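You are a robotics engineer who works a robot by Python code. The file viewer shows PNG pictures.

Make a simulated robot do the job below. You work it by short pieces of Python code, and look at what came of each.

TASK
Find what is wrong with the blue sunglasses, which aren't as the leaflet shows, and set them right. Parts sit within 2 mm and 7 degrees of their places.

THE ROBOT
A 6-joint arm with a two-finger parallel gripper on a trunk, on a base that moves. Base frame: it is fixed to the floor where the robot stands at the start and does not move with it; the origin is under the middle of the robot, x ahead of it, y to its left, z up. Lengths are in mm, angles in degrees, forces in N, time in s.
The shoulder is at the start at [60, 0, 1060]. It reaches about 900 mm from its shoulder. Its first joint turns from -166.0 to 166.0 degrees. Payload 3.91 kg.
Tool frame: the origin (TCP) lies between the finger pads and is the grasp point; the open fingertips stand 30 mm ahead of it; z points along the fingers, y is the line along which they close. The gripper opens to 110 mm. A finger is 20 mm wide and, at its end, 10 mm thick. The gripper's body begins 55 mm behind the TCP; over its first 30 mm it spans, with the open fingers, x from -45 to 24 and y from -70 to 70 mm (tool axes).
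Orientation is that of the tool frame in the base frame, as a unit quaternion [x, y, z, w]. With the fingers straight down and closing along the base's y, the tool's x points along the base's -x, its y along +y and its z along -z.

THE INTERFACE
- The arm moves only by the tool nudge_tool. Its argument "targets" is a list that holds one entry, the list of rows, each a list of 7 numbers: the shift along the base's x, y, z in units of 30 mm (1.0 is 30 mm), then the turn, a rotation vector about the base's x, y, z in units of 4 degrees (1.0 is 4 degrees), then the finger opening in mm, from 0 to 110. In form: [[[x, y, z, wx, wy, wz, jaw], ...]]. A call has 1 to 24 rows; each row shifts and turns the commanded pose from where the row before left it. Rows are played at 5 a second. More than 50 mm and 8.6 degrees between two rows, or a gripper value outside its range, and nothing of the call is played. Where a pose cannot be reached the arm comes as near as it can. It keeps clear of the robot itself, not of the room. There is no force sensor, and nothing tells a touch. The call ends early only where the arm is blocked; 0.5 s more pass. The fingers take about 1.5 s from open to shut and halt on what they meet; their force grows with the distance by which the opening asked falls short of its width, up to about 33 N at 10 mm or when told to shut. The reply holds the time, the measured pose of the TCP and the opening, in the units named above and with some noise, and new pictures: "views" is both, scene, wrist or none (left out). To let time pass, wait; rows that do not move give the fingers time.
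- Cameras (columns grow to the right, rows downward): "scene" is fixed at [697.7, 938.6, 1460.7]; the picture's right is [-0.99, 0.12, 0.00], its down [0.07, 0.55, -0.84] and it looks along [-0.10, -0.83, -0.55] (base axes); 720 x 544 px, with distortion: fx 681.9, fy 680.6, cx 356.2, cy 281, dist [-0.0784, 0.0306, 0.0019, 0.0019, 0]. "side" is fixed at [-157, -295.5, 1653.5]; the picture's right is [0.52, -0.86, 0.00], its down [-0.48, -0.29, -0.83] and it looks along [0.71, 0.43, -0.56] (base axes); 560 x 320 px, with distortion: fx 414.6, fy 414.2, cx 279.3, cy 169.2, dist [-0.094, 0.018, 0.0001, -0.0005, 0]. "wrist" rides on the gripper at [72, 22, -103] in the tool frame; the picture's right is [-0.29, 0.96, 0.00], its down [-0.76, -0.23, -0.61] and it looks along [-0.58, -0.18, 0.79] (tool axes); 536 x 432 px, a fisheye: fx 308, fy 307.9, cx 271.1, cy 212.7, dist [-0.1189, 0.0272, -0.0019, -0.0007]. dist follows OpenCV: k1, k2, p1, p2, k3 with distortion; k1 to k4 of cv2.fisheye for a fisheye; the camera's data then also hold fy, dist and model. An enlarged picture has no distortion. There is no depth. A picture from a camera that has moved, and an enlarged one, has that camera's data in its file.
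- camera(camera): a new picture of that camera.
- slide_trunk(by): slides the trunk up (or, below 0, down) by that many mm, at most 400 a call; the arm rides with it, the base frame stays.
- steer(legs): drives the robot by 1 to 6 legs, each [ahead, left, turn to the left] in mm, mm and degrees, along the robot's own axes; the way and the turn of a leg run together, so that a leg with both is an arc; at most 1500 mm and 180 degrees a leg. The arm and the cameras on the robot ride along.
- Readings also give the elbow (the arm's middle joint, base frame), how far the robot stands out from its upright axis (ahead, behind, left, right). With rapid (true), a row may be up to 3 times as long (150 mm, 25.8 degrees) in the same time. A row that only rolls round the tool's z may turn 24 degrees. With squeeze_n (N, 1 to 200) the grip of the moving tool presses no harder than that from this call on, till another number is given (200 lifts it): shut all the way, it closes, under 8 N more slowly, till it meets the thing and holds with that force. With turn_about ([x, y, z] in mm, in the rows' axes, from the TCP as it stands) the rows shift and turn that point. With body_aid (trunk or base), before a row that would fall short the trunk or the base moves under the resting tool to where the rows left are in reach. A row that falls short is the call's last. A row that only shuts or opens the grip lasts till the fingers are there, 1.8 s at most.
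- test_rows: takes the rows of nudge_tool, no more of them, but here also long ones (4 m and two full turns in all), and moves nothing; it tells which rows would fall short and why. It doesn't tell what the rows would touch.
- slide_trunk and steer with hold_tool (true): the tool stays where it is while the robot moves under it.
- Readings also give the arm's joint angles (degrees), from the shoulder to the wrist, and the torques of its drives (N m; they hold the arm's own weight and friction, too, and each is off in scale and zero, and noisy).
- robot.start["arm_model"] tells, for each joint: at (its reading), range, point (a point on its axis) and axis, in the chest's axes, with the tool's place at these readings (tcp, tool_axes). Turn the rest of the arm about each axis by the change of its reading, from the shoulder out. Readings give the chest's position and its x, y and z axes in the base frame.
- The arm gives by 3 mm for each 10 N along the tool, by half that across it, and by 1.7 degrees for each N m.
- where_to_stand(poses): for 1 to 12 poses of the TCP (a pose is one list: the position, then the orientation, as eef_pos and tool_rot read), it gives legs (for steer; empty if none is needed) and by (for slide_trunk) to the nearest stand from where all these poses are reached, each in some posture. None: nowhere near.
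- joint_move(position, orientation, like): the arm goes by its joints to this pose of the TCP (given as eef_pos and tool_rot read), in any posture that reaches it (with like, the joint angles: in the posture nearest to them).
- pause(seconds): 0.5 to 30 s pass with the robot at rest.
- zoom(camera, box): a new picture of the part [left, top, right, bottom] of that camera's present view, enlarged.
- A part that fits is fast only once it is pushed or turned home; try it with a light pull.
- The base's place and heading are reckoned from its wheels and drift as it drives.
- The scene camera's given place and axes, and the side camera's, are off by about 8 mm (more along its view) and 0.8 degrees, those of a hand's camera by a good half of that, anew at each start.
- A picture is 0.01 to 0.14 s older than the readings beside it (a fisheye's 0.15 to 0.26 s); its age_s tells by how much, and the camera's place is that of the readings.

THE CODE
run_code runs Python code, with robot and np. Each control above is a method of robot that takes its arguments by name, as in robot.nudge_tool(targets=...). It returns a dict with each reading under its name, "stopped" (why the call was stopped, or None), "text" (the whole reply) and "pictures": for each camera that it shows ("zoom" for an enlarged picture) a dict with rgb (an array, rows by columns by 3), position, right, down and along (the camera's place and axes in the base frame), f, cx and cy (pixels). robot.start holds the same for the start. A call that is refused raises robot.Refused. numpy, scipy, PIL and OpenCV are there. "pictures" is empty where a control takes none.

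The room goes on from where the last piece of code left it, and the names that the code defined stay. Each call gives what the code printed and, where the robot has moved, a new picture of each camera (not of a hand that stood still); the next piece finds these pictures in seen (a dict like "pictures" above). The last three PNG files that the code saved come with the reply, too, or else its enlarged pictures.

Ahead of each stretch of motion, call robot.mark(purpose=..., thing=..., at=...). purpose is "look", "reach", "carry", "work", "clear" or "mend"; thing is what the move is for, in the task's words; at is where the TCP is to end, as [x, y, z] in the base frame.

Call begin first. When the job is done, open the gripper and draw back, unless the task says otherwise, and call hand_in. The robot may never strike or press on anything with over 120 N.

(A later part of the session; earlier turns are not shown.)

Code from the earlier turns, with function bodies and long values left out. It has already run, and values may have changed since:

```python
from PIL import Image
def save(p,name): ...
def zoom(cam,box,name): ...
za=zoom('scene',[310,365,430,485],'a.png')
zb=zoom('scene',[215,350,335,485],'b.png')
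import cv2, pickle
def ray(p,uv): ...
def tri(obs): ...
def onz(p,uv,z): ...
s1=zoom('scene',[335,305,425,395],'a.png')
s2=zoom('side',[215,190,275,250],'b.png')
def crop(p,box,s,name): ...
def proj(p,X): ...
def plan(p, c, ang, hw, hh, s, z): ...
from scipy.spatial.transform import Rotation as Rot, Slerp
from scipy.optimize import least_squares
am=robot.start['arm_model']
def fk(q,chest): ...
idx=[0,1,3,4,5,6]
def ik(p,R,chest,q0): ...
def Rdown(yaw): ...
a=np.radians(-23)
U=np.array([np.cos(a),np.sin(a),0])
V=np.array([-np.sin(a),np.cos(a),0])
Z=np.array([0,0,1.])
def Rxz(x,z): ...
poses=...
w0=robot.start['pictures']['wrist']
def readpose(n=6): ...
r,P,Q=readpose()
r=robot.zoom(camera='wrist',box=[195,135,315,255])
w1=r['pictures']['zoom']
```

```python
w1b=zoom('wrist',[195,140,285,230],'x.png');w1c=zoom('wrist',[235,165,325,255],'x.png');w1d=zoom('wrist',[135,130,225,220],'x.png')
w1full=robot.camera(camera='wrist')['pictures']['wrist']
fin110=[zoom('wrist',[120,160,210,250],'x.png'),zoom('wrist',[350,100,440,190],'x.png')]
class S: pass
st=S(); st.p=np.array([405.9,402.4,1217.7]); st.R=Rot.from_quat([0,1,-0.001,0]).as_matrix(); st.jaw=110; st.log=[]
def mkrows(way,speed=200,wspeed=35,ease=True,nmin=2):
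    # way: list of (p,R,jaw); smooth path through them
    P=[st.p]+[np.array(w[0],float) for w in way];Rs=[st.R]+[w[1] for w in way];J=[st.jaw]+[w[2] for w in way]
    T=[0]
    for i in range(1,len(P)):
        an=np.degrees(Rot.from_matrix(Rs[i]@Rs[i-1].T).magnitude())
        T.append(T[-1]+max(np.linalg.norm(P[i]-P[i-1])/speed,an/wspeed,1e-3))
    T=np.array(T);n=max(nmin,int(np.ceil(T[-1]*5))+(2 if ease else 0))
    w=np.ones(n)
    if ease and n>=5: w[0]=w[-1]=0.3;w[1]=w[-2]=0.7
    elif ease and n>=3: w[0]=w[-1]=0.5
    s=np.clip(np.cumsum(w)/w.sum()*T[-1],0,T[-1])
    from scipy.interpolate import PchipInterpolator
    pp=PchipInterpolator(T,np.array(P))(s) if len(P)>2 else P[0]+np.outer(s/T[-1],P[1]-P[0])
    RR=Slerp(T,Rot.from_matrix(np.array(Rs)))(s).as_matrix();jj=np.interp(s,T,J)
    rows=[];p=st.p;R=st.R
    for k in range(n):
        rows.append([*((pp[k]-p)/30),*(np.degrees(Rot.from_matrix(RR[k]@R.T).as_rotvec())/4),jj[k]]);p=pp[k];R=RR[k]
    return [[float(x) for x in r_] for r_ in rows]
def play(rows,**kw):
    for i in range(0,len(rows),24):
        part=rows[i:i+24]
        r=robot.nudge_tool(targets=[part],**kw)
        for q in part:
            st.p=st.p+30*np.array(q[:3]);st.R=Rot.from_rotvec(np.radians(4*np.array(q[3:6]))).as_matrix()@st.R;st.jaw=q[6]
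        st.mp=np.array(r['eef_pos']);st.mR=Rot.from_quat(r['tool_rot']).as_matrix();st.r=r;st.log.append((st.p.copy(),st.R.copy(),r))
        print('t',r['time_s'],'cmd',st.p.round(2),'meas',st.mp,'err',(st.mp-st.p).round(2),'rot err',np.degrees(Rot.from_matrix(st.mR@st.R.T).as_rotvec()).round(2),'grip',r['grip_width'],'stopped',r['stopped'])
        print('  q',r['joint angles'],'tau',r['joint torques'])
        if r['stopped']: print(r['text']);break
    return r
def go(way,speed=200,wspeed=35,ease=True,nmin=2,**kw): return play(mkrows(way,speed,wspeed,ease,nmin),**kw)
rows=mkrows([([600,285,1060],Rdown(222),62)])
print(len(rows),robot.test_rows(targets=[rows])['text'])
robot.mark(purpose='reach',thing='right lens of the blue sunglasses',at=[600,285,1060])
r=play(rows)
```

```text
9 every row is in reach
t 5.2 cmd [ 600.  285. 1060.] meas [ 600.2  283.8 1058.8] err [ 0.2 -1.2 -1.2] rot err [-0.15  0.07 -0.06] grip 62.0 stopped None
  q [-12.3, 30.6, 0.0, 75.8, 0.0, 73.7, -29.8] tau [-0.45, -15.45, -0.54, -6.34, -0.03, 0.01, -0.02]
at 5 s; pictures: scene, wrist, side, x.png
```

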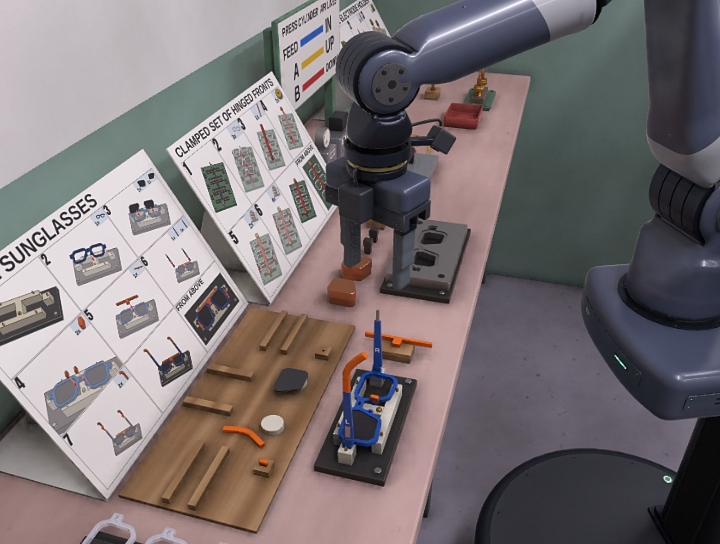

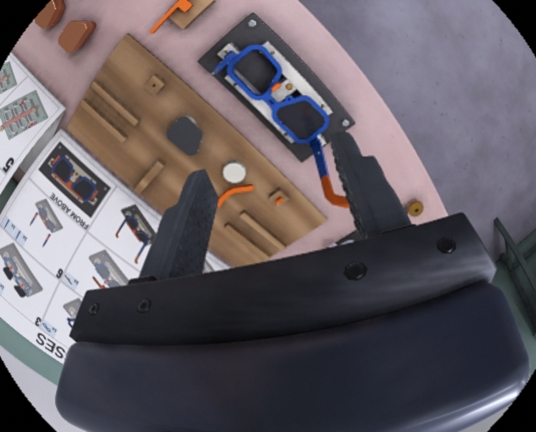

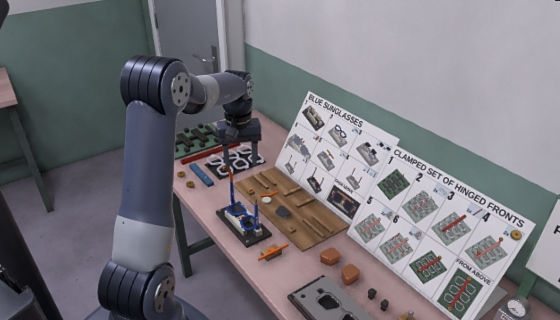

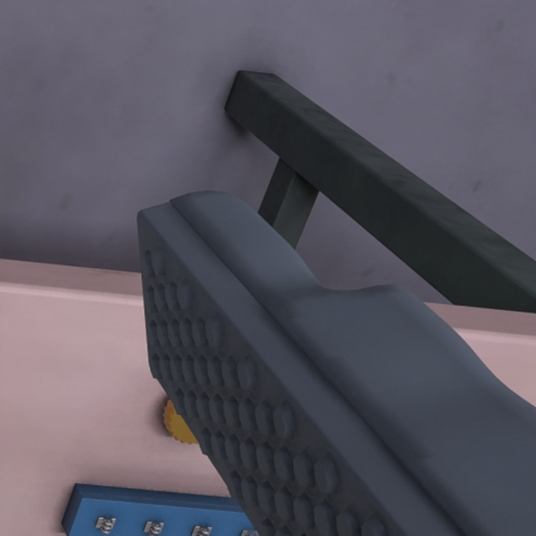

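```python
def zq(cam,box):
    return robot.zoom(camera=cam,box=[int(b) for b in box])['pictures']['zoom']
w2a=zq('wrist',[205,15,300,110]);w2b=zq('wrist',[255,65,350,160]);w2c=zq('wrist',[140,70,230,160]);w2d=zq('wrist',[205,140,295,230]);w2e=zq('wrist',[135,0,225,90])
w2full=robot.camera(camera='wrist')['pictures']['wrist']
fin62=[zq('wrist',[155,150,245,240]),zq('wrist',[305,110,395,200])]
for p in [w2a,w2b,w2c,w2d,w2e,w2full]: print(p['position'],p['along'],p['right'],p['f'])
save(w2a,'a.png');save(w2b,'b.png');save(w2d,'c.png')
lf=zq('wrist',[30,130,120,225])
```

```text
[ 533.2  251.4 1162.5] [ 0.5492  0.2564 -0.7954] [-4.240e-01  9.057e-01 -8.000e-04] 1133.6
[ 533.2  251.4 1162.5] [ 0.5492  0.2564 -0.7954] [-4.240e-01  9.057e-01 -8.000e-04] 1397.2
[ 533.2  251.4 1162.5] [ 0.5492  0.2564 -0.7954] [-4.240e-01  9.057e-01 -8.000e-04] 1351.7
[ 533.2  251.4 1162.5] [ 0.5492  0.2564 -0.7954] [-4.240e-01  9.057e-01 -8.000e-04] 1757.1
[ 533.2  251.4 1162.5] [ 0.5492  0.2564 -0.7954] [-4.240e-01  9.057e-01 -8.000e-04] 887.3
[ 533.2  251.4 1162.5] [ 0.5492  0.2564 -0.7954] [-4.240e-01  9.057e-01 -8.000e-04] 308.0
at 5 s; pictures: a.png, b.png, c.png
```

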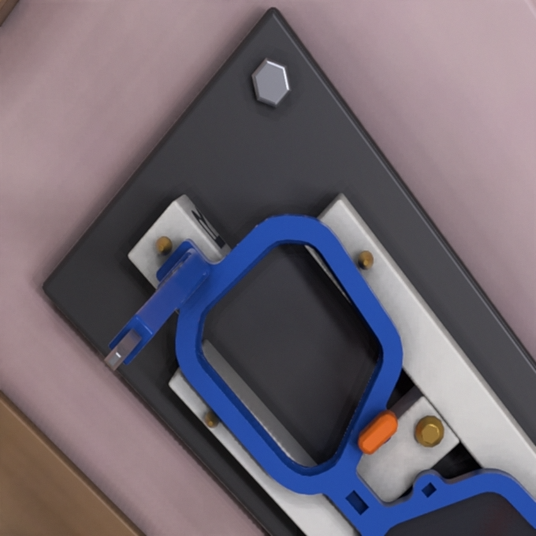

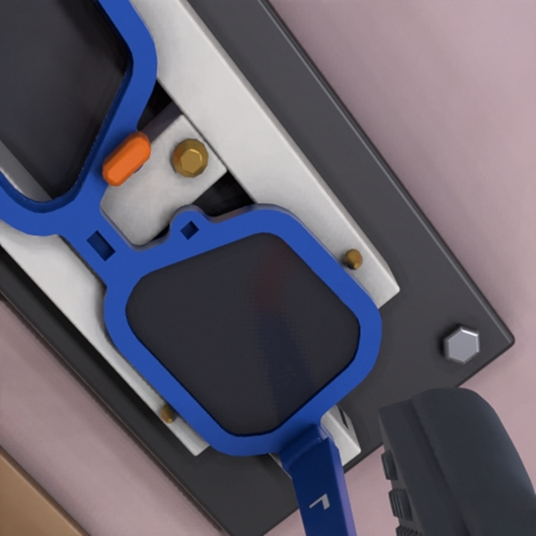

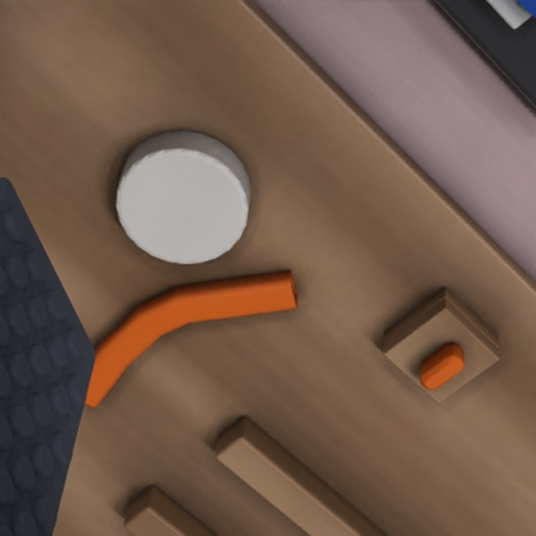

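```python
from PIL import ImageDraw
def toolcam(p):
    # camera picture expressed in tool frame, nominal
    q=dict(p);q['position']=CT_p.copy();q['right'],q['down'],q['along']=CT_R.T;return q
# nominal mount from readings
def camR(p): return np.stack([p['right'],p['down'],p['along']],1)
print(st.mR.T@(w2a['position']-st.mp), (st.mR.T@camR(w2a)).round(4))
R0=Rot.from_quat(robot.start['tool_rot']).as_matrix();print(R0.T@(w0['position']-robot.start['eef_pos']),(R0.T@camR(w0)).round(4))
CT_p=(st.mR.T@(w2a['position']-st.mp)+R0.T@(w0['position']-robot.start['eef_pos']))/2
CT_R=Rot.from_matrix(np.array([st.mR.T@camR(w2a),R0.T@camR(w0)])).mean().as_matrix()
def overlay(p,lines,s=1,col=(255,255,0)):
    im=Image.fromarray(p['rgb']);im=im.resize((int(im.width*s),int(im.height*s)),Image.BICUBIC);d=ImageDraw.Draw(im)
    for L in lines:
        uv=(proj(p,L)+0.5)*s-0.5
        if len(uv)==1: x,y=uv[0];d.line([x-5,y,x+5,y],fill=col);d.line([x,y-5,x,y+5],fill=col)
        else: d.line([tuple(x) for x in uv],fill=col)
    return im
def flines(w):
    return [[(10,s*w/2,0),(10,s*w/2,30),(-10,s*w/2,30),(-10,s*w/2,0)] for s in(1,-1)]+[[(10,s*w/2,30),(10,s*(w/2+10),30),(10,s*(w/2+10),15)] for s in (1,-1)]
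def mont(ims,cols,name):
    w=max(i.width for i in ims);h=max(i.height for i in ims);rows=(len(ims)+cols-1)//cols
    M=Image.new('RGB',(w*cols,h*rows))
    for k,i in enumerate(ims): M.paste(i,((k%cols)*w,(k//cols)*h))
    M.save(name)
mont([overlay(toolcam(p),flines(w)) for p,w in [(fin110[0],110),(fin110[1],110),(fin62[0],62),(fin62[1],62)]],2,'a.png')
mont([Image.fromarray(p['rgb']) for p in [w1b,w1c,w2c,w2e]],2,'b.png')
```

```text
[  71.75860761   20.56396441 -103.53876377] [[-0.29   -0.7598 -0.5819]
 [ 0.9571 -0.2308 -0.1755]
 [-0.0011 -0.6078  0.7941]]
[  71.95665604   21.74395666 -103.        ] [[-0.2906 -0.7597 -0.5817]
 [ 0.9569 -0.2297 -0.1779]
 [ 0.0015 -0.6083  0.7937]]
at 5 s; pictures: a.png, b.png
```

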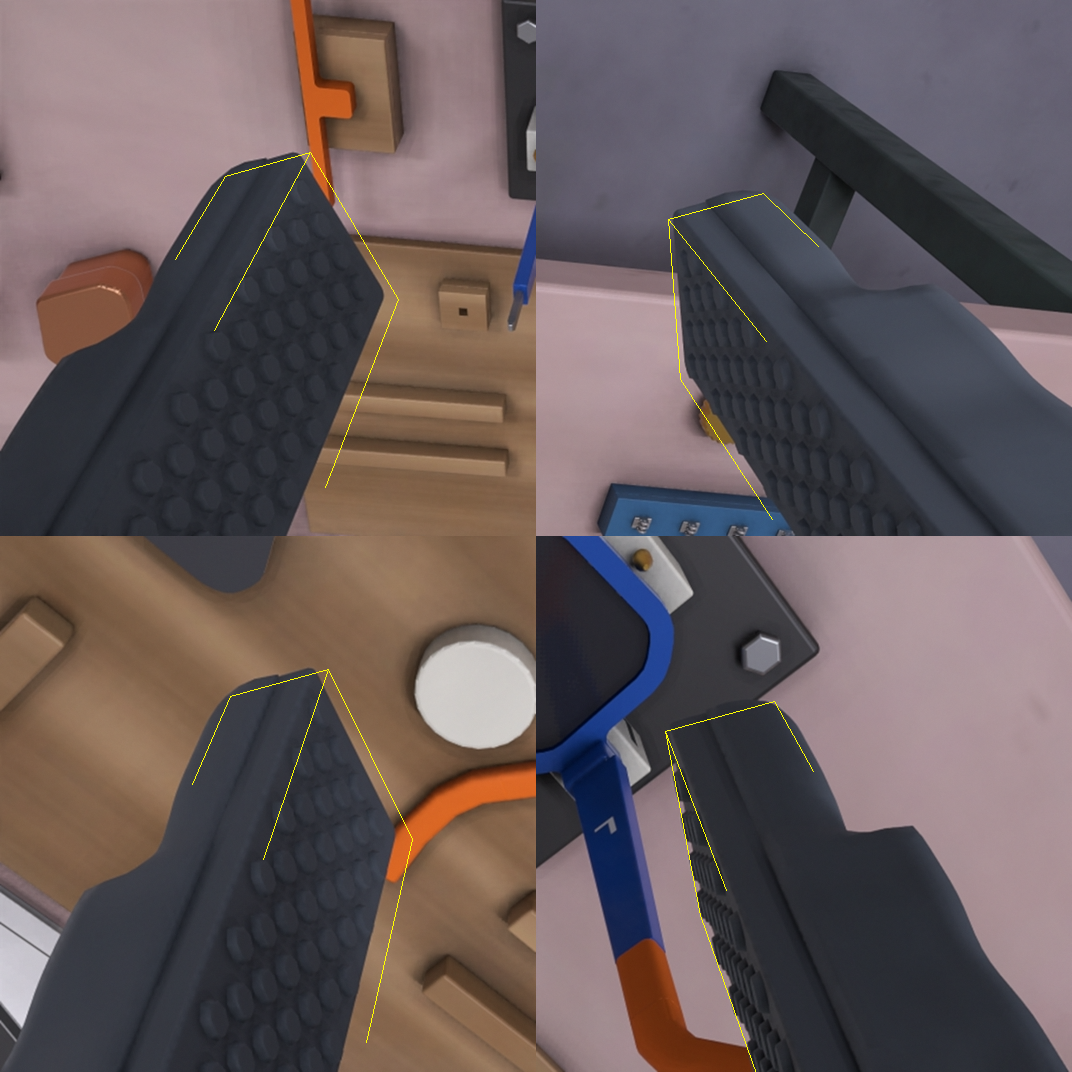

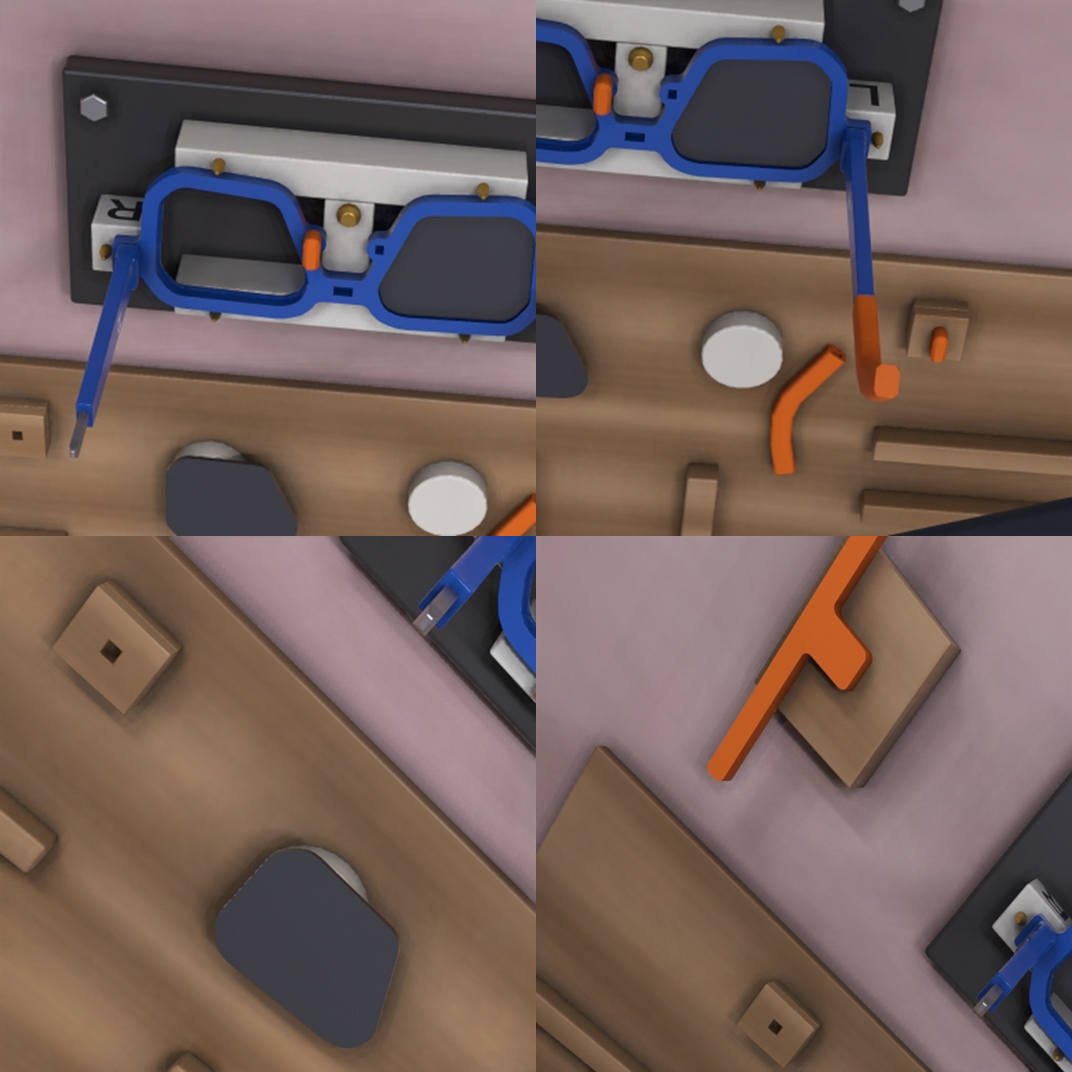

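```python
OBS=[]  # (cam, view, pic, name, uv)
def add(cam,view,p,**pts):
    for n,uv in pts.items(): OBS.append([cam,view,p,n,np.array(uv,float)])
add('wrist','w1',w1b,boltR=(94,107),cpin=(349,215),holeL=(379,249.5),holeB=(343,291.5),padR=(312,252),core=(75,453),bh=(17,435.5),ped=(447,505))
add('wrist','w1',w1c,cpin=(104.5,59),holeL=(136,94),holeB=(99,137),ped=(206,356),padL=(403,347))
add('wrist','w1',w1,boltL=(460,141))
add('wrist','w2',w2a,boltR=(270,83),cpin=(429,432),holeL=(429,489),holeB=(357,501),padR=(377,433),core=(113,361))
add('wrist','w2',w2b,boltL=(462,345),cpin=(189,158),holeL=(190,230),holeB=(100,245),padR=(126,159))
add('wrist','w2',w2c,bh=(111,115));add('wrist','w2',w2d,ped=(183,206),padL=(441,368))
add('scene','s',za,boltR=(532,72),boltL=(395,478),cpin=(401,195),holeL=(360,210.5),holeB=(312,173),padR=(379,140))
add('scene','s',zb,ped=(350,292),padL=(314,445));add('scene','s',s1,core=(346,29),bh=(17,275),boltR=(531,459))
add('side','d',s2,boltR=(295,269),boltL=(147,108),cpin=(246,146),core=(339,50),ped=(394,51),bh=(525,203),holeL=(250,130),holeB=(285,130),padR=(269,137))
def tiles(items,name,half=20,s=4,cols=7):
    ims=[]
    for p,uv,lab in items:
        Mx=np.float32([[s,0,(half-uv[0])*s],[0,s,(half-uv[1])*s]])
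        im=Image.fromarray(cv2.warpAffine(p['rgb'],Mx,(2*half*s,2*half*s),flags=cv2.INTER_CUBIC));d=ImageDraw.Draw(im);c=half*s
        for a_,b_ in[(-14,-4),(4,14)]: d.line([c+a_,c,c+b_,c],fill=(0,255,0));d.line([c,c+a_,c,c+b_],fill=(0,255,0))
        d.text((2,2),lab,fill=(255,255,0));ims.append(im)
    mont(ims,cols,name)
tiles([(o[2],o[4],f'{i} {o[1]} {o[3]}') for i,o in enumerate(OBS)],'a.png')
```

```text
at 5 s; pictures: a.png
```

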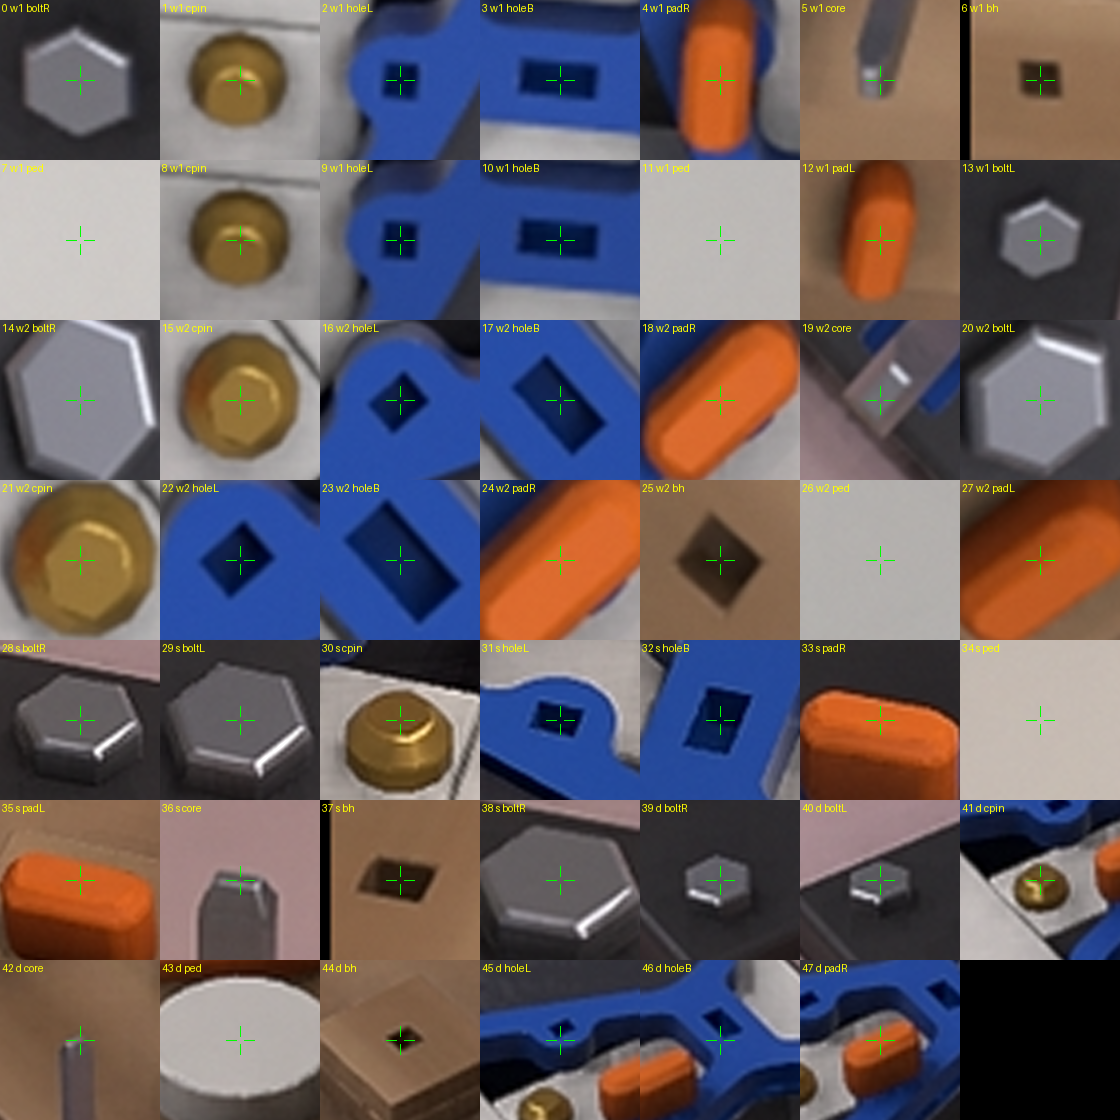

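```python
def fix(d,s=4):
    for i,v in d.items(): OBS[i][4]=OBS[i][4]+np.array(v)/s
fix({0:(-2,3),1:(-2,15),3:(-1,-1),4:(-5,20),5:(-6,3),8:(-2,14),9:(-1,0),10:(-2,-1),12:(-3,10),13:(0,1),14:(-2,3),15:(3,4),16:(-2,2),17:(-1,5),18:(0,7),19:(-3,3),20:(0,5),21:(6,7),22:(-3,-1),23:(2,2),24:(0,8),25:(0,1),27:(2,4),28:(-3,-7),29:(-3,-8),30:(0,-8),31:(-3,-1),32:(-2,0),33:(0,-7),35:(0,-4),36:(-1,1),37:(-2,0),38:(-3,-7),39:(-2,-3),41:(0,-3),42:(-4,3),44:(3,0),45:(2,-11),46:(1,-16),47:(2,0)})
CT_p=np.array([72,22,-103.])
# finger corner observations: (cam, view, pic, sx, sy, width, uv)
FOB=[('wrist',None,fin110[0],1,-1,110,(303,153)),('wrist',None,fin110[0],-1,-1,110,(385,296)),('wrist',None,fin110[1],1,1,110,(136,211)),('wrist',None,fin110[1],-1,1,110,(150,375)),
('wrist',None,fin62[0],1,-1,62,(319,131)),('wrist',None,fin62[0],-1,-1,62,(396,293)),('wrist',None,fin62[1],1,1,62,(134,194))]
VP={'w1':w1b,'w2':w2a}
cal=S();cal.pts={};cal.d={k:np.zeros(6) for k in['wrist','scene','side']};cal.v={};cal.f=np.array([0.7,0.])
def toolof(p):
    R=Rot.from_matrix(camR(p)@CT_R.T).as_matrix();return np.array(p['position'])-R@CT_p,R
def vtool(view,v=None):
    t,R=toolof(VP[view]);v=cal.v.get(view,np.zeros(6)) if v is None else v
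    return t+v[:3],Rot.from_rotvec(np.radians(v[3:])).as_matrix()@R
def mount(d): return CT_p+d[:3],Rot.from_rotvec(np.radians(d[3:])).as_matrix()@CT_R
def cp(p,cam,view=None,d=None,v=None):
    d=cal.d[cam] if d is None else d;q=dict(p)
    if cam=='wrist':
        mp,mR=mount(d)
        if view=='tool': t,R=np.zeros(3),np.eye(3)
        elif view is None: t,R=toolof(p)
        else: t,R=vtool(view,v)
        q['position']=t+R@mp;Rc=R@mR
    else:
        q['position']=p['position']+d[:3];Rc=Rot.from_rotvec(np.radians(d[3:])).as_matrix()@Rot.from_matrix(camR(p)).as_matrix()
    q['right'],q['down'],q['along']=Rc.T;return q
def BA(verbose=True):
    names=sorted({o[3] for o in OBS});views=list(VP)
    for n in names:
        if n not in cal.pts: cal.pts[n]=tri([(cp(o[2],o[0],o[1] if o[0]=='wrist' else None),o[4]) for o in OBS if o[3]==n])[0]
    x0=np.concatenate([cal.d[k] for k in['wrist','scene','side']]+[cal.f]+[cal.v.get(v,np.zeros(6)) for v in views]+[cal.pts[n] for n in names])
    def un(x):
        cal.d=dict(wrist=x[:6],scene=x[6:12],side=x[12:18]);cal.f=x[18:20]
        cal.v={v:x[20+6*i:26+6*i] for i,v in enumerate(views)};o=20+6*len(views)
        for i,n in enumerate(names): cal.pts[n]=x[o+3*i:o+3*i+3]
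    def f(x):
        un(x);r=[];cache={}
        for cam,view,p,n,uv in OBS:
            if id(p) not in cache: cache[id(p)]=cp(p,cam,view if cam=='wrist' else None)
            r+=list((proj(cache[id(p)],cal.pts[n])[0]-uv)/(2 if n[:3] in('ped','pad') else 1))
        for cam,view,p,sx,sy,w,uv in FOB:
            X=np.array([sx*(10+cal.f[1]),sy*(w/2+cal.f[0]),30])
            if cam=='wrist': r+=list((proj(cp(p,cam,'tool'),X)[0]-uv)/3)
            else: t,R=vtool(view);r+=list((proj(cp(p,cam),t+R@X)[0]-uv)/1.5)
        r+=list(cal.d['wrist']/[3,3,3,.4,.4,.4])+list(cal.d['scene']/[10,10,10,.8,.8,.8])+list(cal.d['side']/[10,10,10,.8,.8,.8])+list((cal.f-[0.7,0])/0.5)
        for v in views: r+=list(cal.v[v]/[.5,.5,.5,.08,.08,.08])
        return np.array(r)
    s=least_squares(f,x0,x_scale='jac');r=f(s.x);cov=np.linalg.inv(s.jac.T@s.jac);sd=np.sqrt(np.diag(cov))
    if verbose:
        print('cost',2*s.cost,'n',len(r)-len(x0));[print(k,v.round(2)) for k,v in cal.d.items()];print('sd wrist',sd[:6].round(2),'f',cal.f.round(2));[print(k,v.round(2)) for k,v in cal.v.items()]
        o=20+6*len(views)
        for i,n in enumerate(names): print(n,cal.pts[n].round(2),sd[o+3*i:o+3*i+3].round(2))
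        for i,ob in enumerate(OBS):
            if np.hypot(*r[2*i:2*i+2])>2: print('big',i,ob[1],ob[3],r[2*i:2*i+2].round(1))
        print('fingers',r[2*len(OBS):2*len(OBS)+2*len(FOB)].round(1))
BA()
d=cal.pts['boltL']-cal.pts['boltR'];print(d,np.degrees(np.arctan2(d[1],d[0]))-90)
```

```text
cost 28.55058784756173 n 80
wrist [-1.44  1.01  0.55  0.55  0.05  0.28]
scene [ 5.31  7.44 -6.16 -0.3  -0.26  0.25]
side [-2.04 -6.73  8.51 -0.17 -0.28  0.25]
sd wrist [0.61 0.47 0.9  0.14 0.15 0.12] f [ 0.56 -0.39]
w1 [-0.07 -0.4   0.13 -0.01 -0.02 -0.04]
w2 [ 0.06  0.4  -0.14 -0.01  0.01 -0.01]
bh [660.24 149.6  812.52] [1.12 1.14 2.03]
boltL [613.2  387.41 812.04] [0.93 0.91 1.73]
boltR [546.95 231.96 812.44] [0.91 0.93 1.77]
core [591.43 229.08 936.81] [0.8  0.67 1.44]
cpin [598.72 301.73 832.22] [0.87 0.82 1.65]
holeB [623.58 291.24 833.4 ] [0.91 0.83 1.69]
holeL [611.9  308.01 833.34] [0.89 0.82 1.66]
padL [750.45 361.94 819.12] [1.23 1.04 1.95]
padR [603.18 287.87 841.41] [0.91 0.84 1.73]
ped [739.04 290.97 811.64] [1.23 1.01 2.01]
fingers [-0.8 -0.2  0.7 -0.8  0.5  1.3  0.1 -1.6 -0.6  0.6  1.1  1.4 -0.6 -1.1]
[ 66.25433867 155.44868256  -0.4004166 ] -23.08436109696838
at 5 s; pictures: none, as the robot has not moved
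```

```python
ang=-23.08;a=np.radians(ang);U=np.array([np.cos(a),np.sin(a),0]);V=np.array([-np.sin(a),np.cos(a),0])
def W(p,view): return cp(p,'wrist',view)
def J(u,v,z): o=cal.pts['holeB'];return np.array([o[0],o[1],0])+u*U+v*V+z*Z
def toJ(X): d=np.array(X)-cal.pts['holeB'];return np.array([d@U,d@V,X[2]]).round(2)
for n in cal.pts: print(n,toJ(cal.pts[n]))
def planJ(p,u,v,z,hw,hh,s,grid=10):
    im=Image.fromarray(plan(p,J(u,v,z),ang,hw,hh,s,z));d=ImageDraw.Draw(im)
    if grid:
        for uu in range(int(np.ceil((u-hh)/grid))*grid,int(u+hh)+1,grid):
            y=(u+hh-uu)*s;d.text((1,y-5),str(uu),fill=(255,255,0))
            for vv in range(int(np.ceil((v-hw)/grid))*grid,int(v+hw)+1,grid):
                x=(v+hw-vv)*s;d.line([x-2,y,x+2,y],fill=(0,255,0));d.line([x,y-2,x,y+2],fill=(0,255,0));d.text((x-8,1),str(vv),fill=(255,255,0))
    return im
zt=cal.pts['holeB'][2]
mont([planJ(W(w2b,'w2'),-12,33,zt,36,30,8),planJ(W(w2a,'w2'),-12,-33,zt,36,30,8),planJ(W(w1c,'w1'),-12,33,zt,36,30,8),planJ(cp(za,'scene'),-12,-33,zt,36,30,8)],2,'a.png')
zl=zq('scene',[250,345,340,415])
mont([planJ(W(w2c,'w2'),107,-45,814,36,30,8),planJ(W(w1,'w1'),107,-45,814,36,30,8),planJ(cp(zl,'scene'),107,-45,814,36,30,8),planJ(cp(s2,'side'),107,-45,814,36,30,8)],2,'b.png')
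```

```text
bh [  89.25 -115.93  812.52]
boltL [-47.25  84.41 812.04]
boltR [-47.26 -84.57 812.44]
core [ -5.21 -69.79 936.81]
cpin [-2.6980e+01 -9.0000e-02  8.3222e+02]
holeB [  0.    0.  833.4]
holeL [-17.32  10.85 833.34]
padL [ 89.   114.78 819.12]
padR [-17.44 -11.1  841.41]
ped [106.32  45.02 811.64]
at 5 s; pictures: a.png, b.png
```

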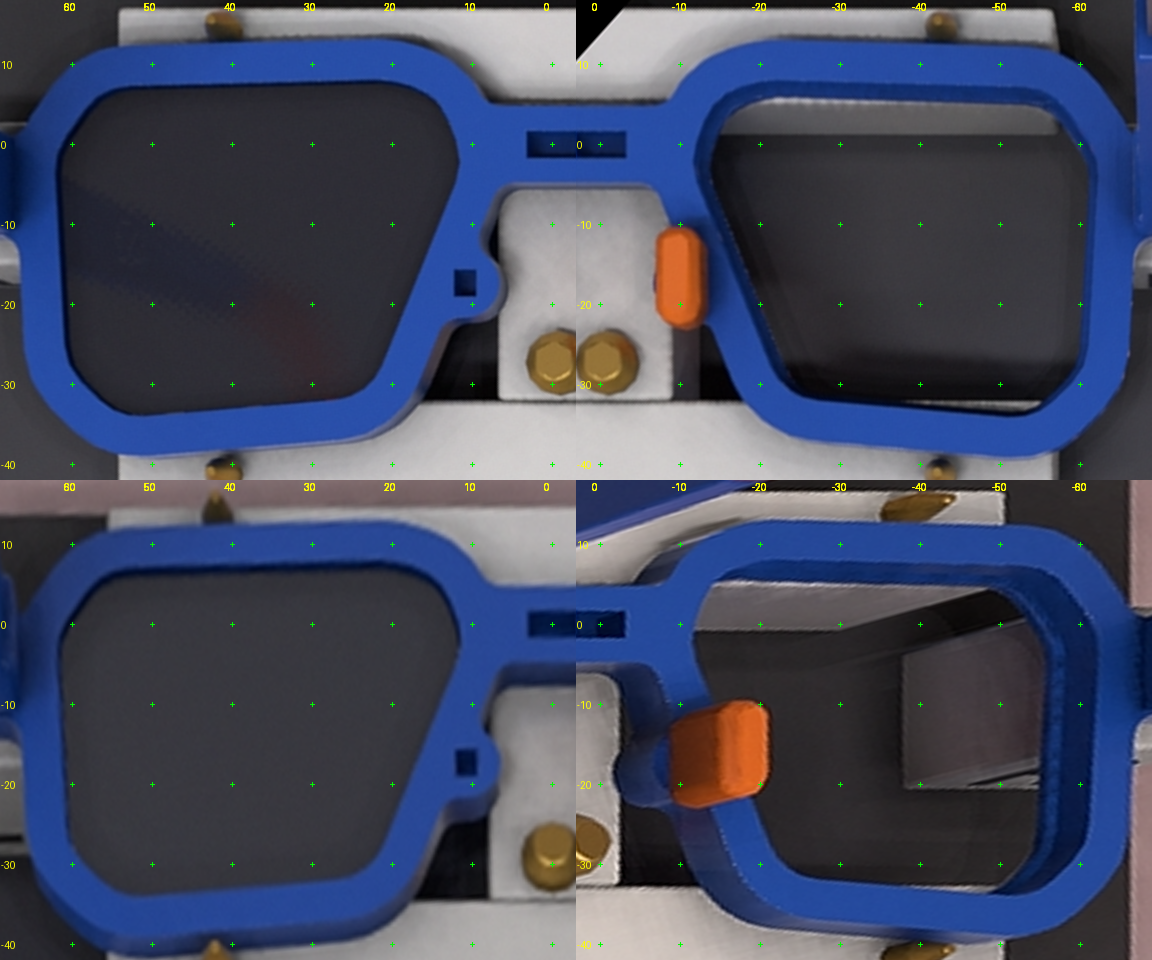

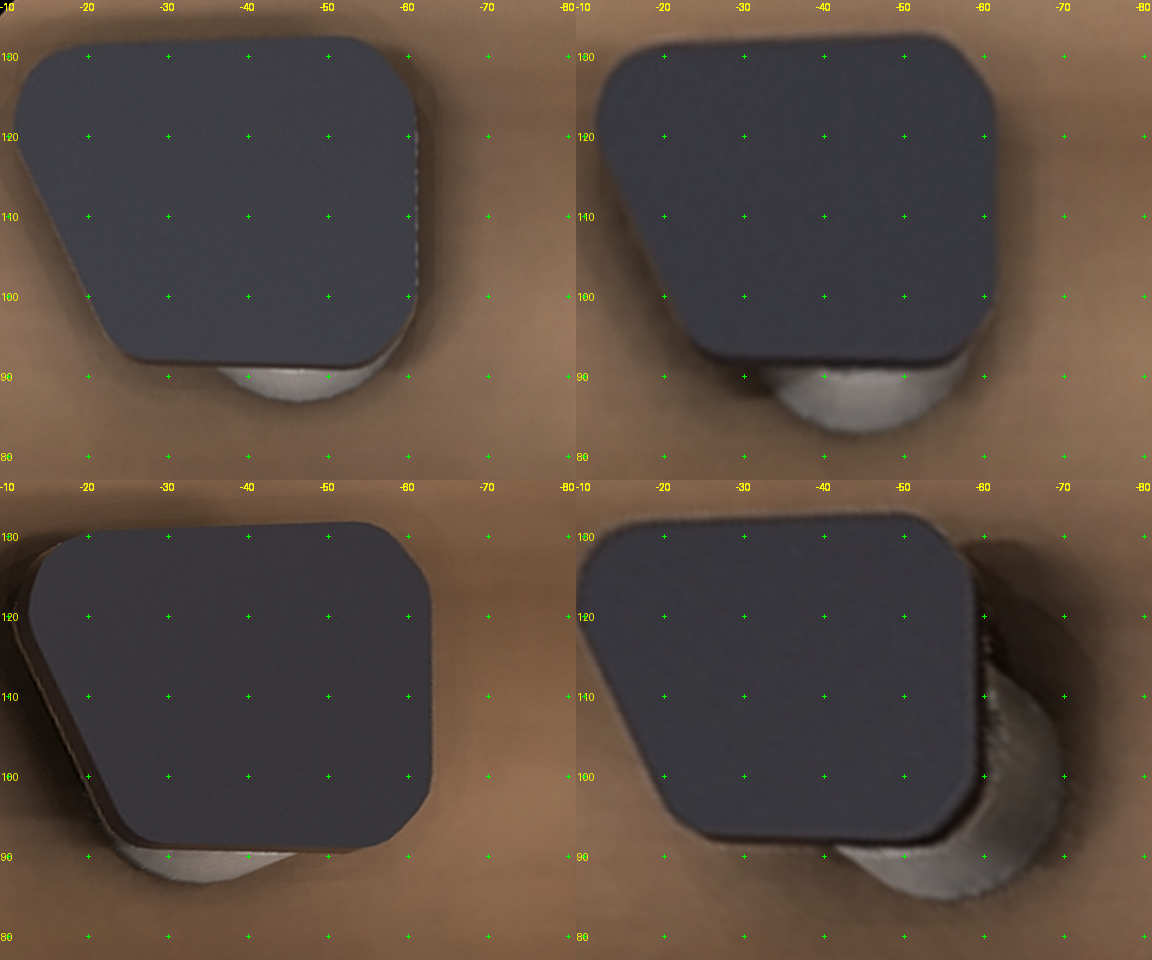

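```python
def cropim(p,box,s):
    im=Image.fromarray(p['rgb']).crop(box);return im.resize((int(im.width*s),int(im.height*s)),Image.BICUBIC)
def bright(im,g=0.6): return Image.fromarray((255*(np.array(im)/255.)**g).astype(np.uint8))
zl=zq('scene',[268,362,313,402]);print(zl['f'],zl['rgb'].shape)
bright(Image.fromarray(zl['rgb'])).save('a.png')
zr=zq('scene',[352,368,402,410]);print(zr['f'])
bright(Image.fromarray(zr['rgb'])).save('b.png')
zs=zq('side',[268,200,298,225]);bright(Image.fromarray(zs['rgb'])).save('c.png')
```

```text
9228.0 (546, 720, 3)
8813.7
at 5 s; pictures: a.png, b.png, c.png
```

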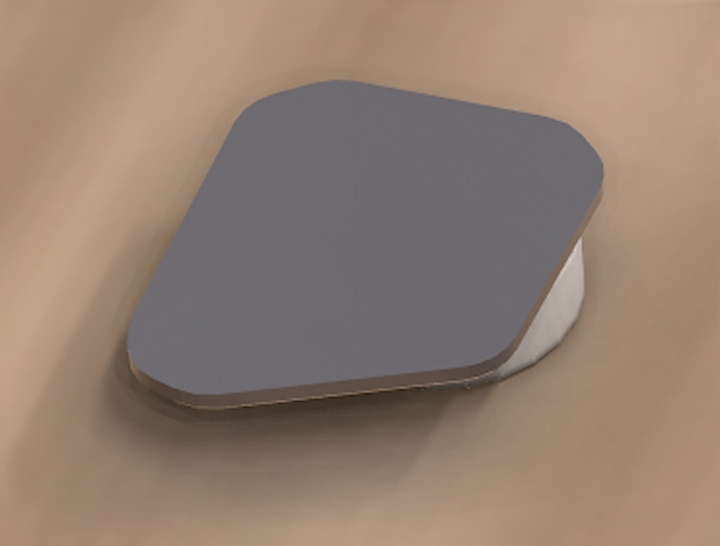

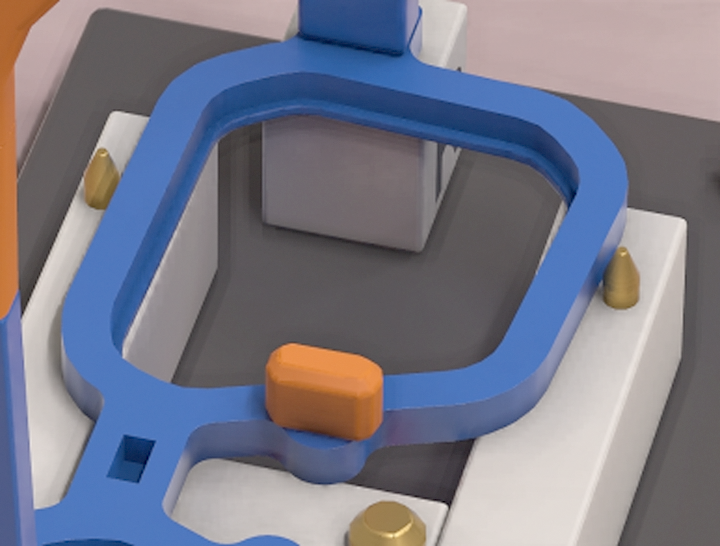

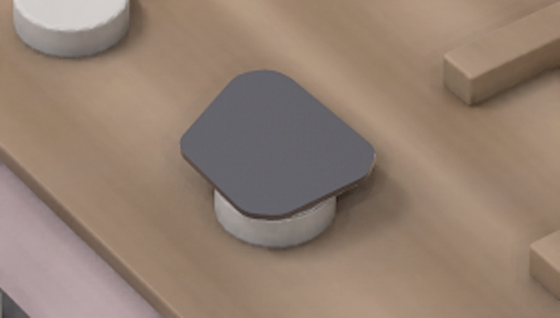

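```python
tg=J(111,-28.9,866)
rows=mkrows([(J(98,-28,935),Rdown(244),56),(tg,Rdown(247.6),54)],speed=170)
print(len(rows),robot.test_rows(targets=[rows])['text'])
robot.mark(purpose='reach',thing='right lens of the blue sunglasses',at=list(map(float,J(111,-28.9,843))))
r=play(rows)
```

```text
10 every row is in reach
t 7.7 cmd [714.37 221.14 866.  ] meas [714.8 220.1 867.9] err [ 0.43 -1.04  1.9 ] rot err [-0.29  0.22 -0.35] grip 54.5 stopped None
  q [-3.8, 60.2, 0.0, 59.6, -0.2, 60.4, -63.5] tau [-0.51, -21.42, -0.43, -5.72, -0.06, 0.09, 0.04]
at 8 s; pictures: scene, wrist, side
```

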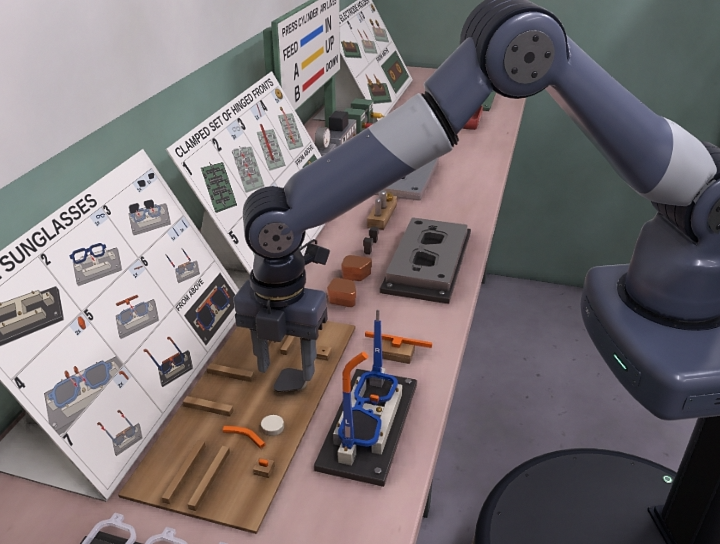

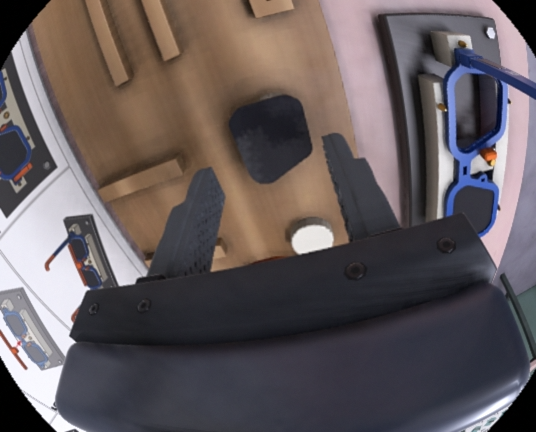

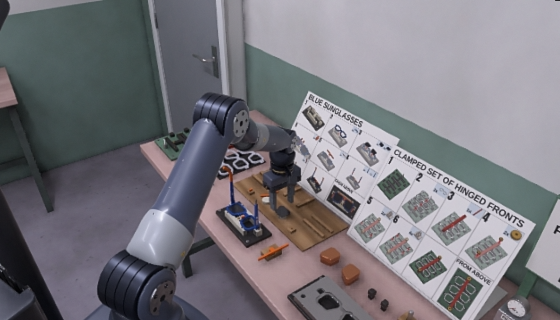

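```python
def zat(cam,X,half):
    p=seen[cam] if cam!='wrist' else robot.camera(camera='wrist')['pictures']['wrist']
    uv=proj(cp(p,cam),X)[0];H_,W_=p['rgb'].shape[:2];hx=half;hy=half*H_/W_ if cam!='wrist' else half
    b=[max(0,uv[0]-hx),max(0,uv[1]-hy),min(W_,uv[0]+hx),min(H_,uv[1]+hy)]
    return zq(cam,b)
w3a=zq('wrist',[220,85,325,190]);w3b=zq('wrist',[440,115,530,205]);w3c=zq('wrist',[440,10,520,90]);w3d=zq('wrist',[270,200,350,280]);w3e=zq('wrist',[230,0,310,60])
VP['w3']=w3a;t,R=toolof(w3a);print(t.round(2),np.degrees(Rot.from_matrix(R@st.R.T).as_rotvec()).round(2))
s3=zat('scene',J(111,-29,828),40);d3=zat('side',J(111,-29,828),30)
def fw(t,R,w,d=None):
    d=cal.f[0] if d is None else d;hx=10+cal.f[1];L=[]
    for s in (1,-1):
        L.append([(hx,s*(w/2+d),10),(hx,s*(w/2+d),30),(-hx,s*(w/2+d),30),(-hx,s*(w/2+d),10)])
        L.append([(hx,s*(w/2+d),30),(hx,s*(w/2+10),30),(-hx,s*(w/2+10),30),(-hx,s*(w/2+d),30)])
    return [np.array(l)@R.T+t for l in L]
mont([bright(overlay(cp(s3,'scene'),fw(t,R,54))),bright(overlay(cp(d3,'side'),fw(t,R,54),1.28))],1,'a.png')
P=cal.pts
mont([bright(overlay(W(p,'w3'),[[P[n]] for n in P])) for p in (w3a,w3b,w3c,w3e)],2,'b.png')
```

```text
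[715.29 220.75 868.55] [-0.17  0.22 -0.39]
at 8 s; pictures: a.png, b.png
```

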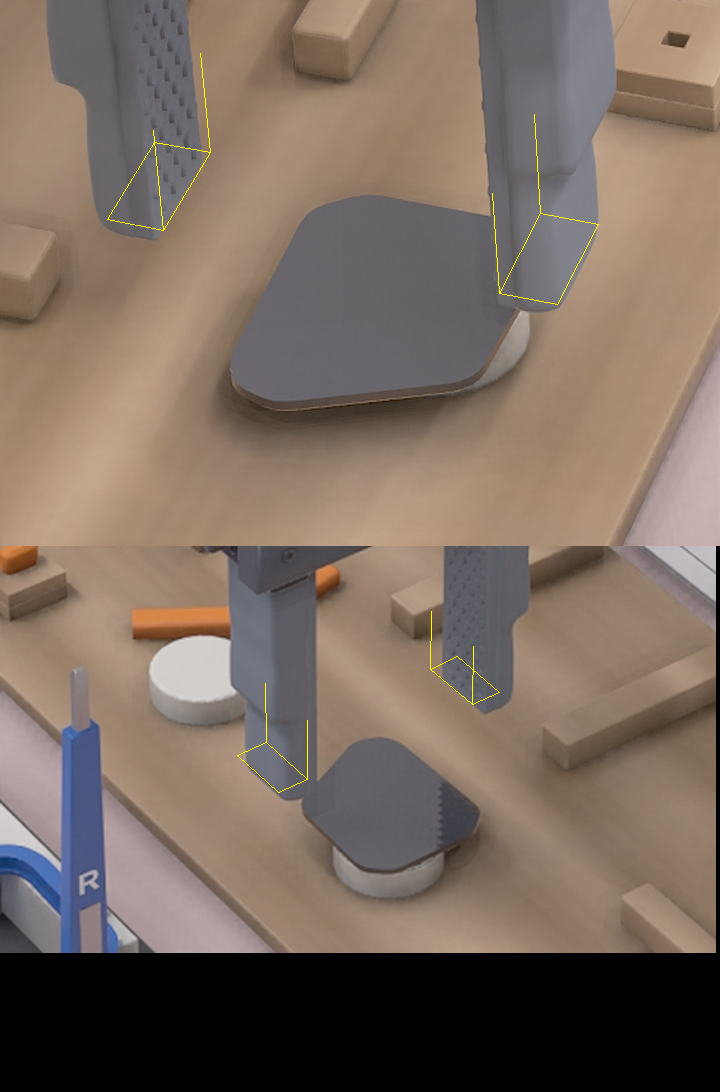

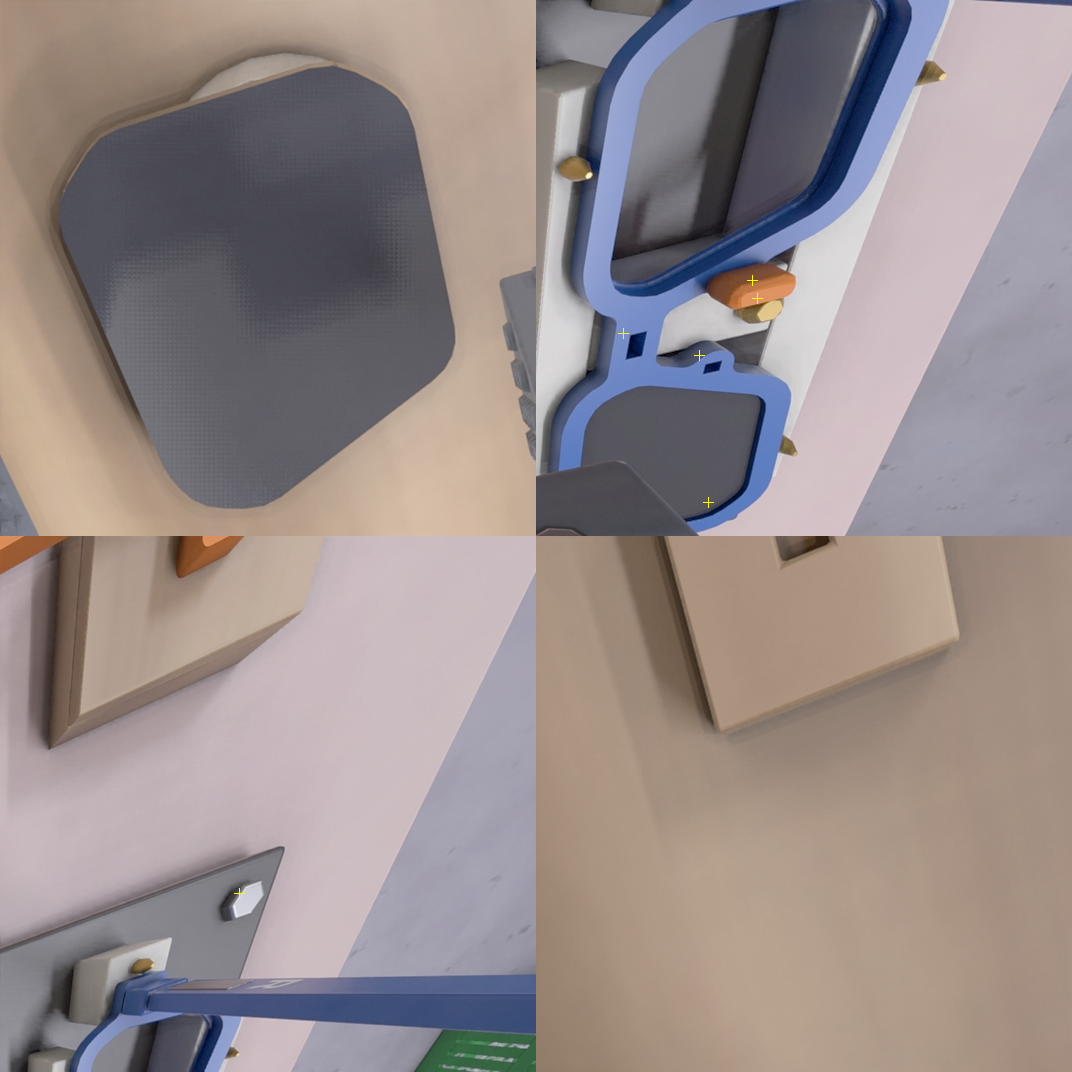

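```python
n0=len(OBS)
add('wrist','w3',w3b,holeB=(100.5,345),holeL=(176.5,367),cpin=(233,311))
add('wrist','w3',w3c,boltR=(247,363))
add('scene','s',s3,bh=(676,40))
def bp(p): q=dict(p);q['rgb']=np.array(bright(Image.fromarray(p['rgb'])));return q
fo=[('scene','w3',s3,-1,-1,54,(156,240)),('scene','w3',s3,1,-1,54,(203,163)),('scene','w3',s3,-1,1,54,(500,305)),('side','w3',d3,1,-1,54,(379.7,130.5)),('side','w3',d3,-1,-1,54,(346,102)),('side','w3',d3,1,1,54,(247.7,188))]
tiles([(bp(o[2]),o[4],f'{n0+i} {o[1]} {o[3]}') for i,o in enumerate(OBS[n0:])]+[(bp(o[2]),o[6],f'{o[0]} {o[3]} {o[4]}') for o in fo],'a.png',half=25,s=5,cols=4)
bright(Image.fromarray(w3d['rgb']),1).save('b.png')
```

```text
at 8 s; pictures: a.png, b.png
```

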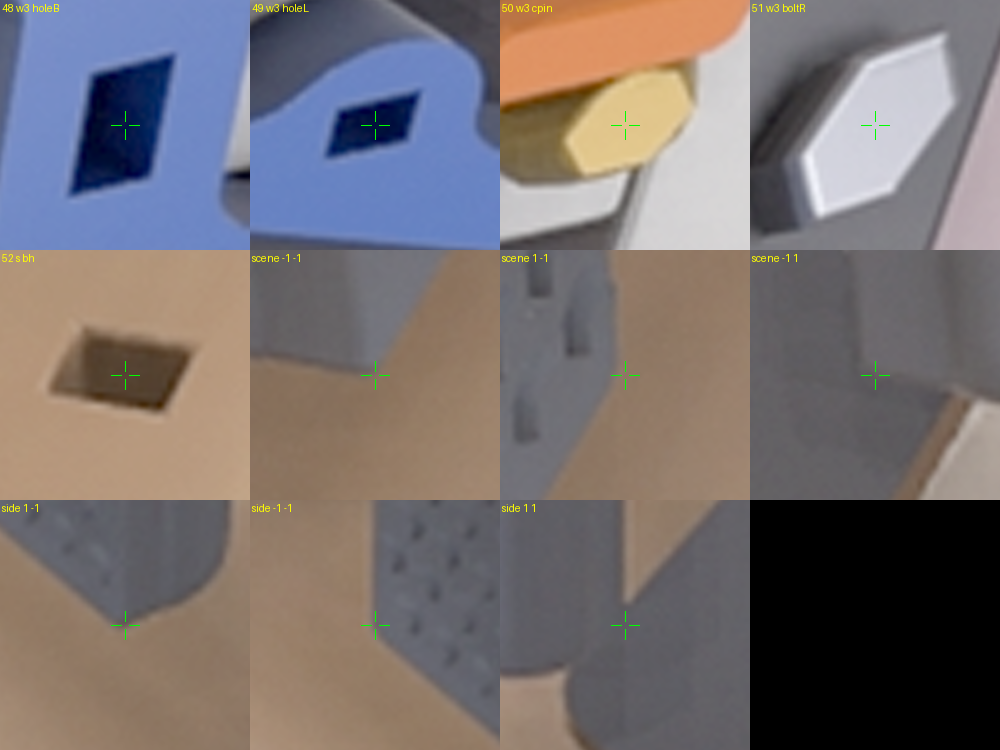

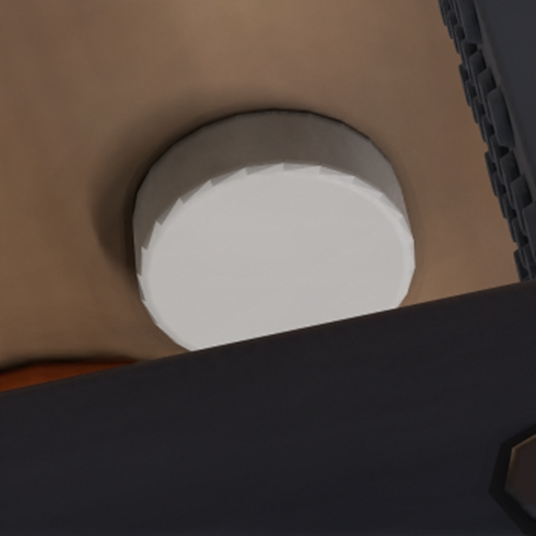

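```python
fix({48:(-3,0),49:(-2,-1),50:(5,-4),51:(2,0),52:(-3,-5)},5)
for o,dv in zip(fo[:5],[(2,-1),(-8,8),(-12,-8),(-1,4),(0,12)]): FOB.append(o[:6]+(np.array(o[6])+np.array(dv)/5,))
BA()
d=cal.pts['boltL']-cal.pts['boltR'];print(d,np.degrees(np.arctan2(d[1],d[0]))-90)
zt=cal.pts['holeB'][2]
for zz in (816,):
    mont([bright(planJ(p,111,-36,zz,34,28,8)) for p in (W(w2c,'w2'),W(w3a,'w3'),cp(zl,'scene'),cp(d3,'side'))],2,'b.png')
```

```text
cost 45.7044193988134 n 100
wrist [-0.74  0.89  0.11  0.46 -0.14  0.29]
scene [ 3.76  4.18 -5.63 -0.25 -0.37  0.21]
side [ 4.83 -5.01  1.6   0.03 -0.34  0.39]
sd wrist [0.33 0.32 0.47 0.11 0.12 0.11] f [ 0.85 -0.48]
w1 [ 0.02 -0.52  0.01 -0.   -0.01 -0.03]
w2 [ 0.02  1.1   0.3   0.04 -0.01  0.01]
w3 [-0.06 -0.58 -0.3  -0.02  0.    0.  ]
bh [659.36 151.9  816.14] [0.51 0.62 0.65]
boltL [612.83 388.09 815.65] [0.58 0.55 0.7 ]
boltR [546.93 233.51 815.69] [0.52 0.57 0.6 ]
core [590.86 230.25 939.31] [0.43 0.41 0.58]
cpin [598.33 302.84 835.65] [0.48 0.48 0.55]
holeB [622.97 292.4  836.89] [0.47 0.47 0.54]
holeL [611.39 309.08 836.82] [0.48 0.47 0.55]
padL [749.23 362.73 823.  ] [0.71 0.62 0.91]
padR [602.75 289.   844.68] [0.54 0.53 0.8 ]
ped [737.77 292.23 815.53] [0.67 0.59 0.88]
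fingers [-0.8  0.2  0.5 -1.1  0.6  1.4  0.1 -2.3 -0.9  1.   0.5  0.9  0.1 -1.
 -0.1  0.5  0.6 -1.  -1.2  0.5 -0.7  0.4 -0.2 -0.1]
[ 6.58992362e+01  1.54577510e+02 -3.69656881e-02] -23.08944342100419
at 8 s; pictures: b.png
```

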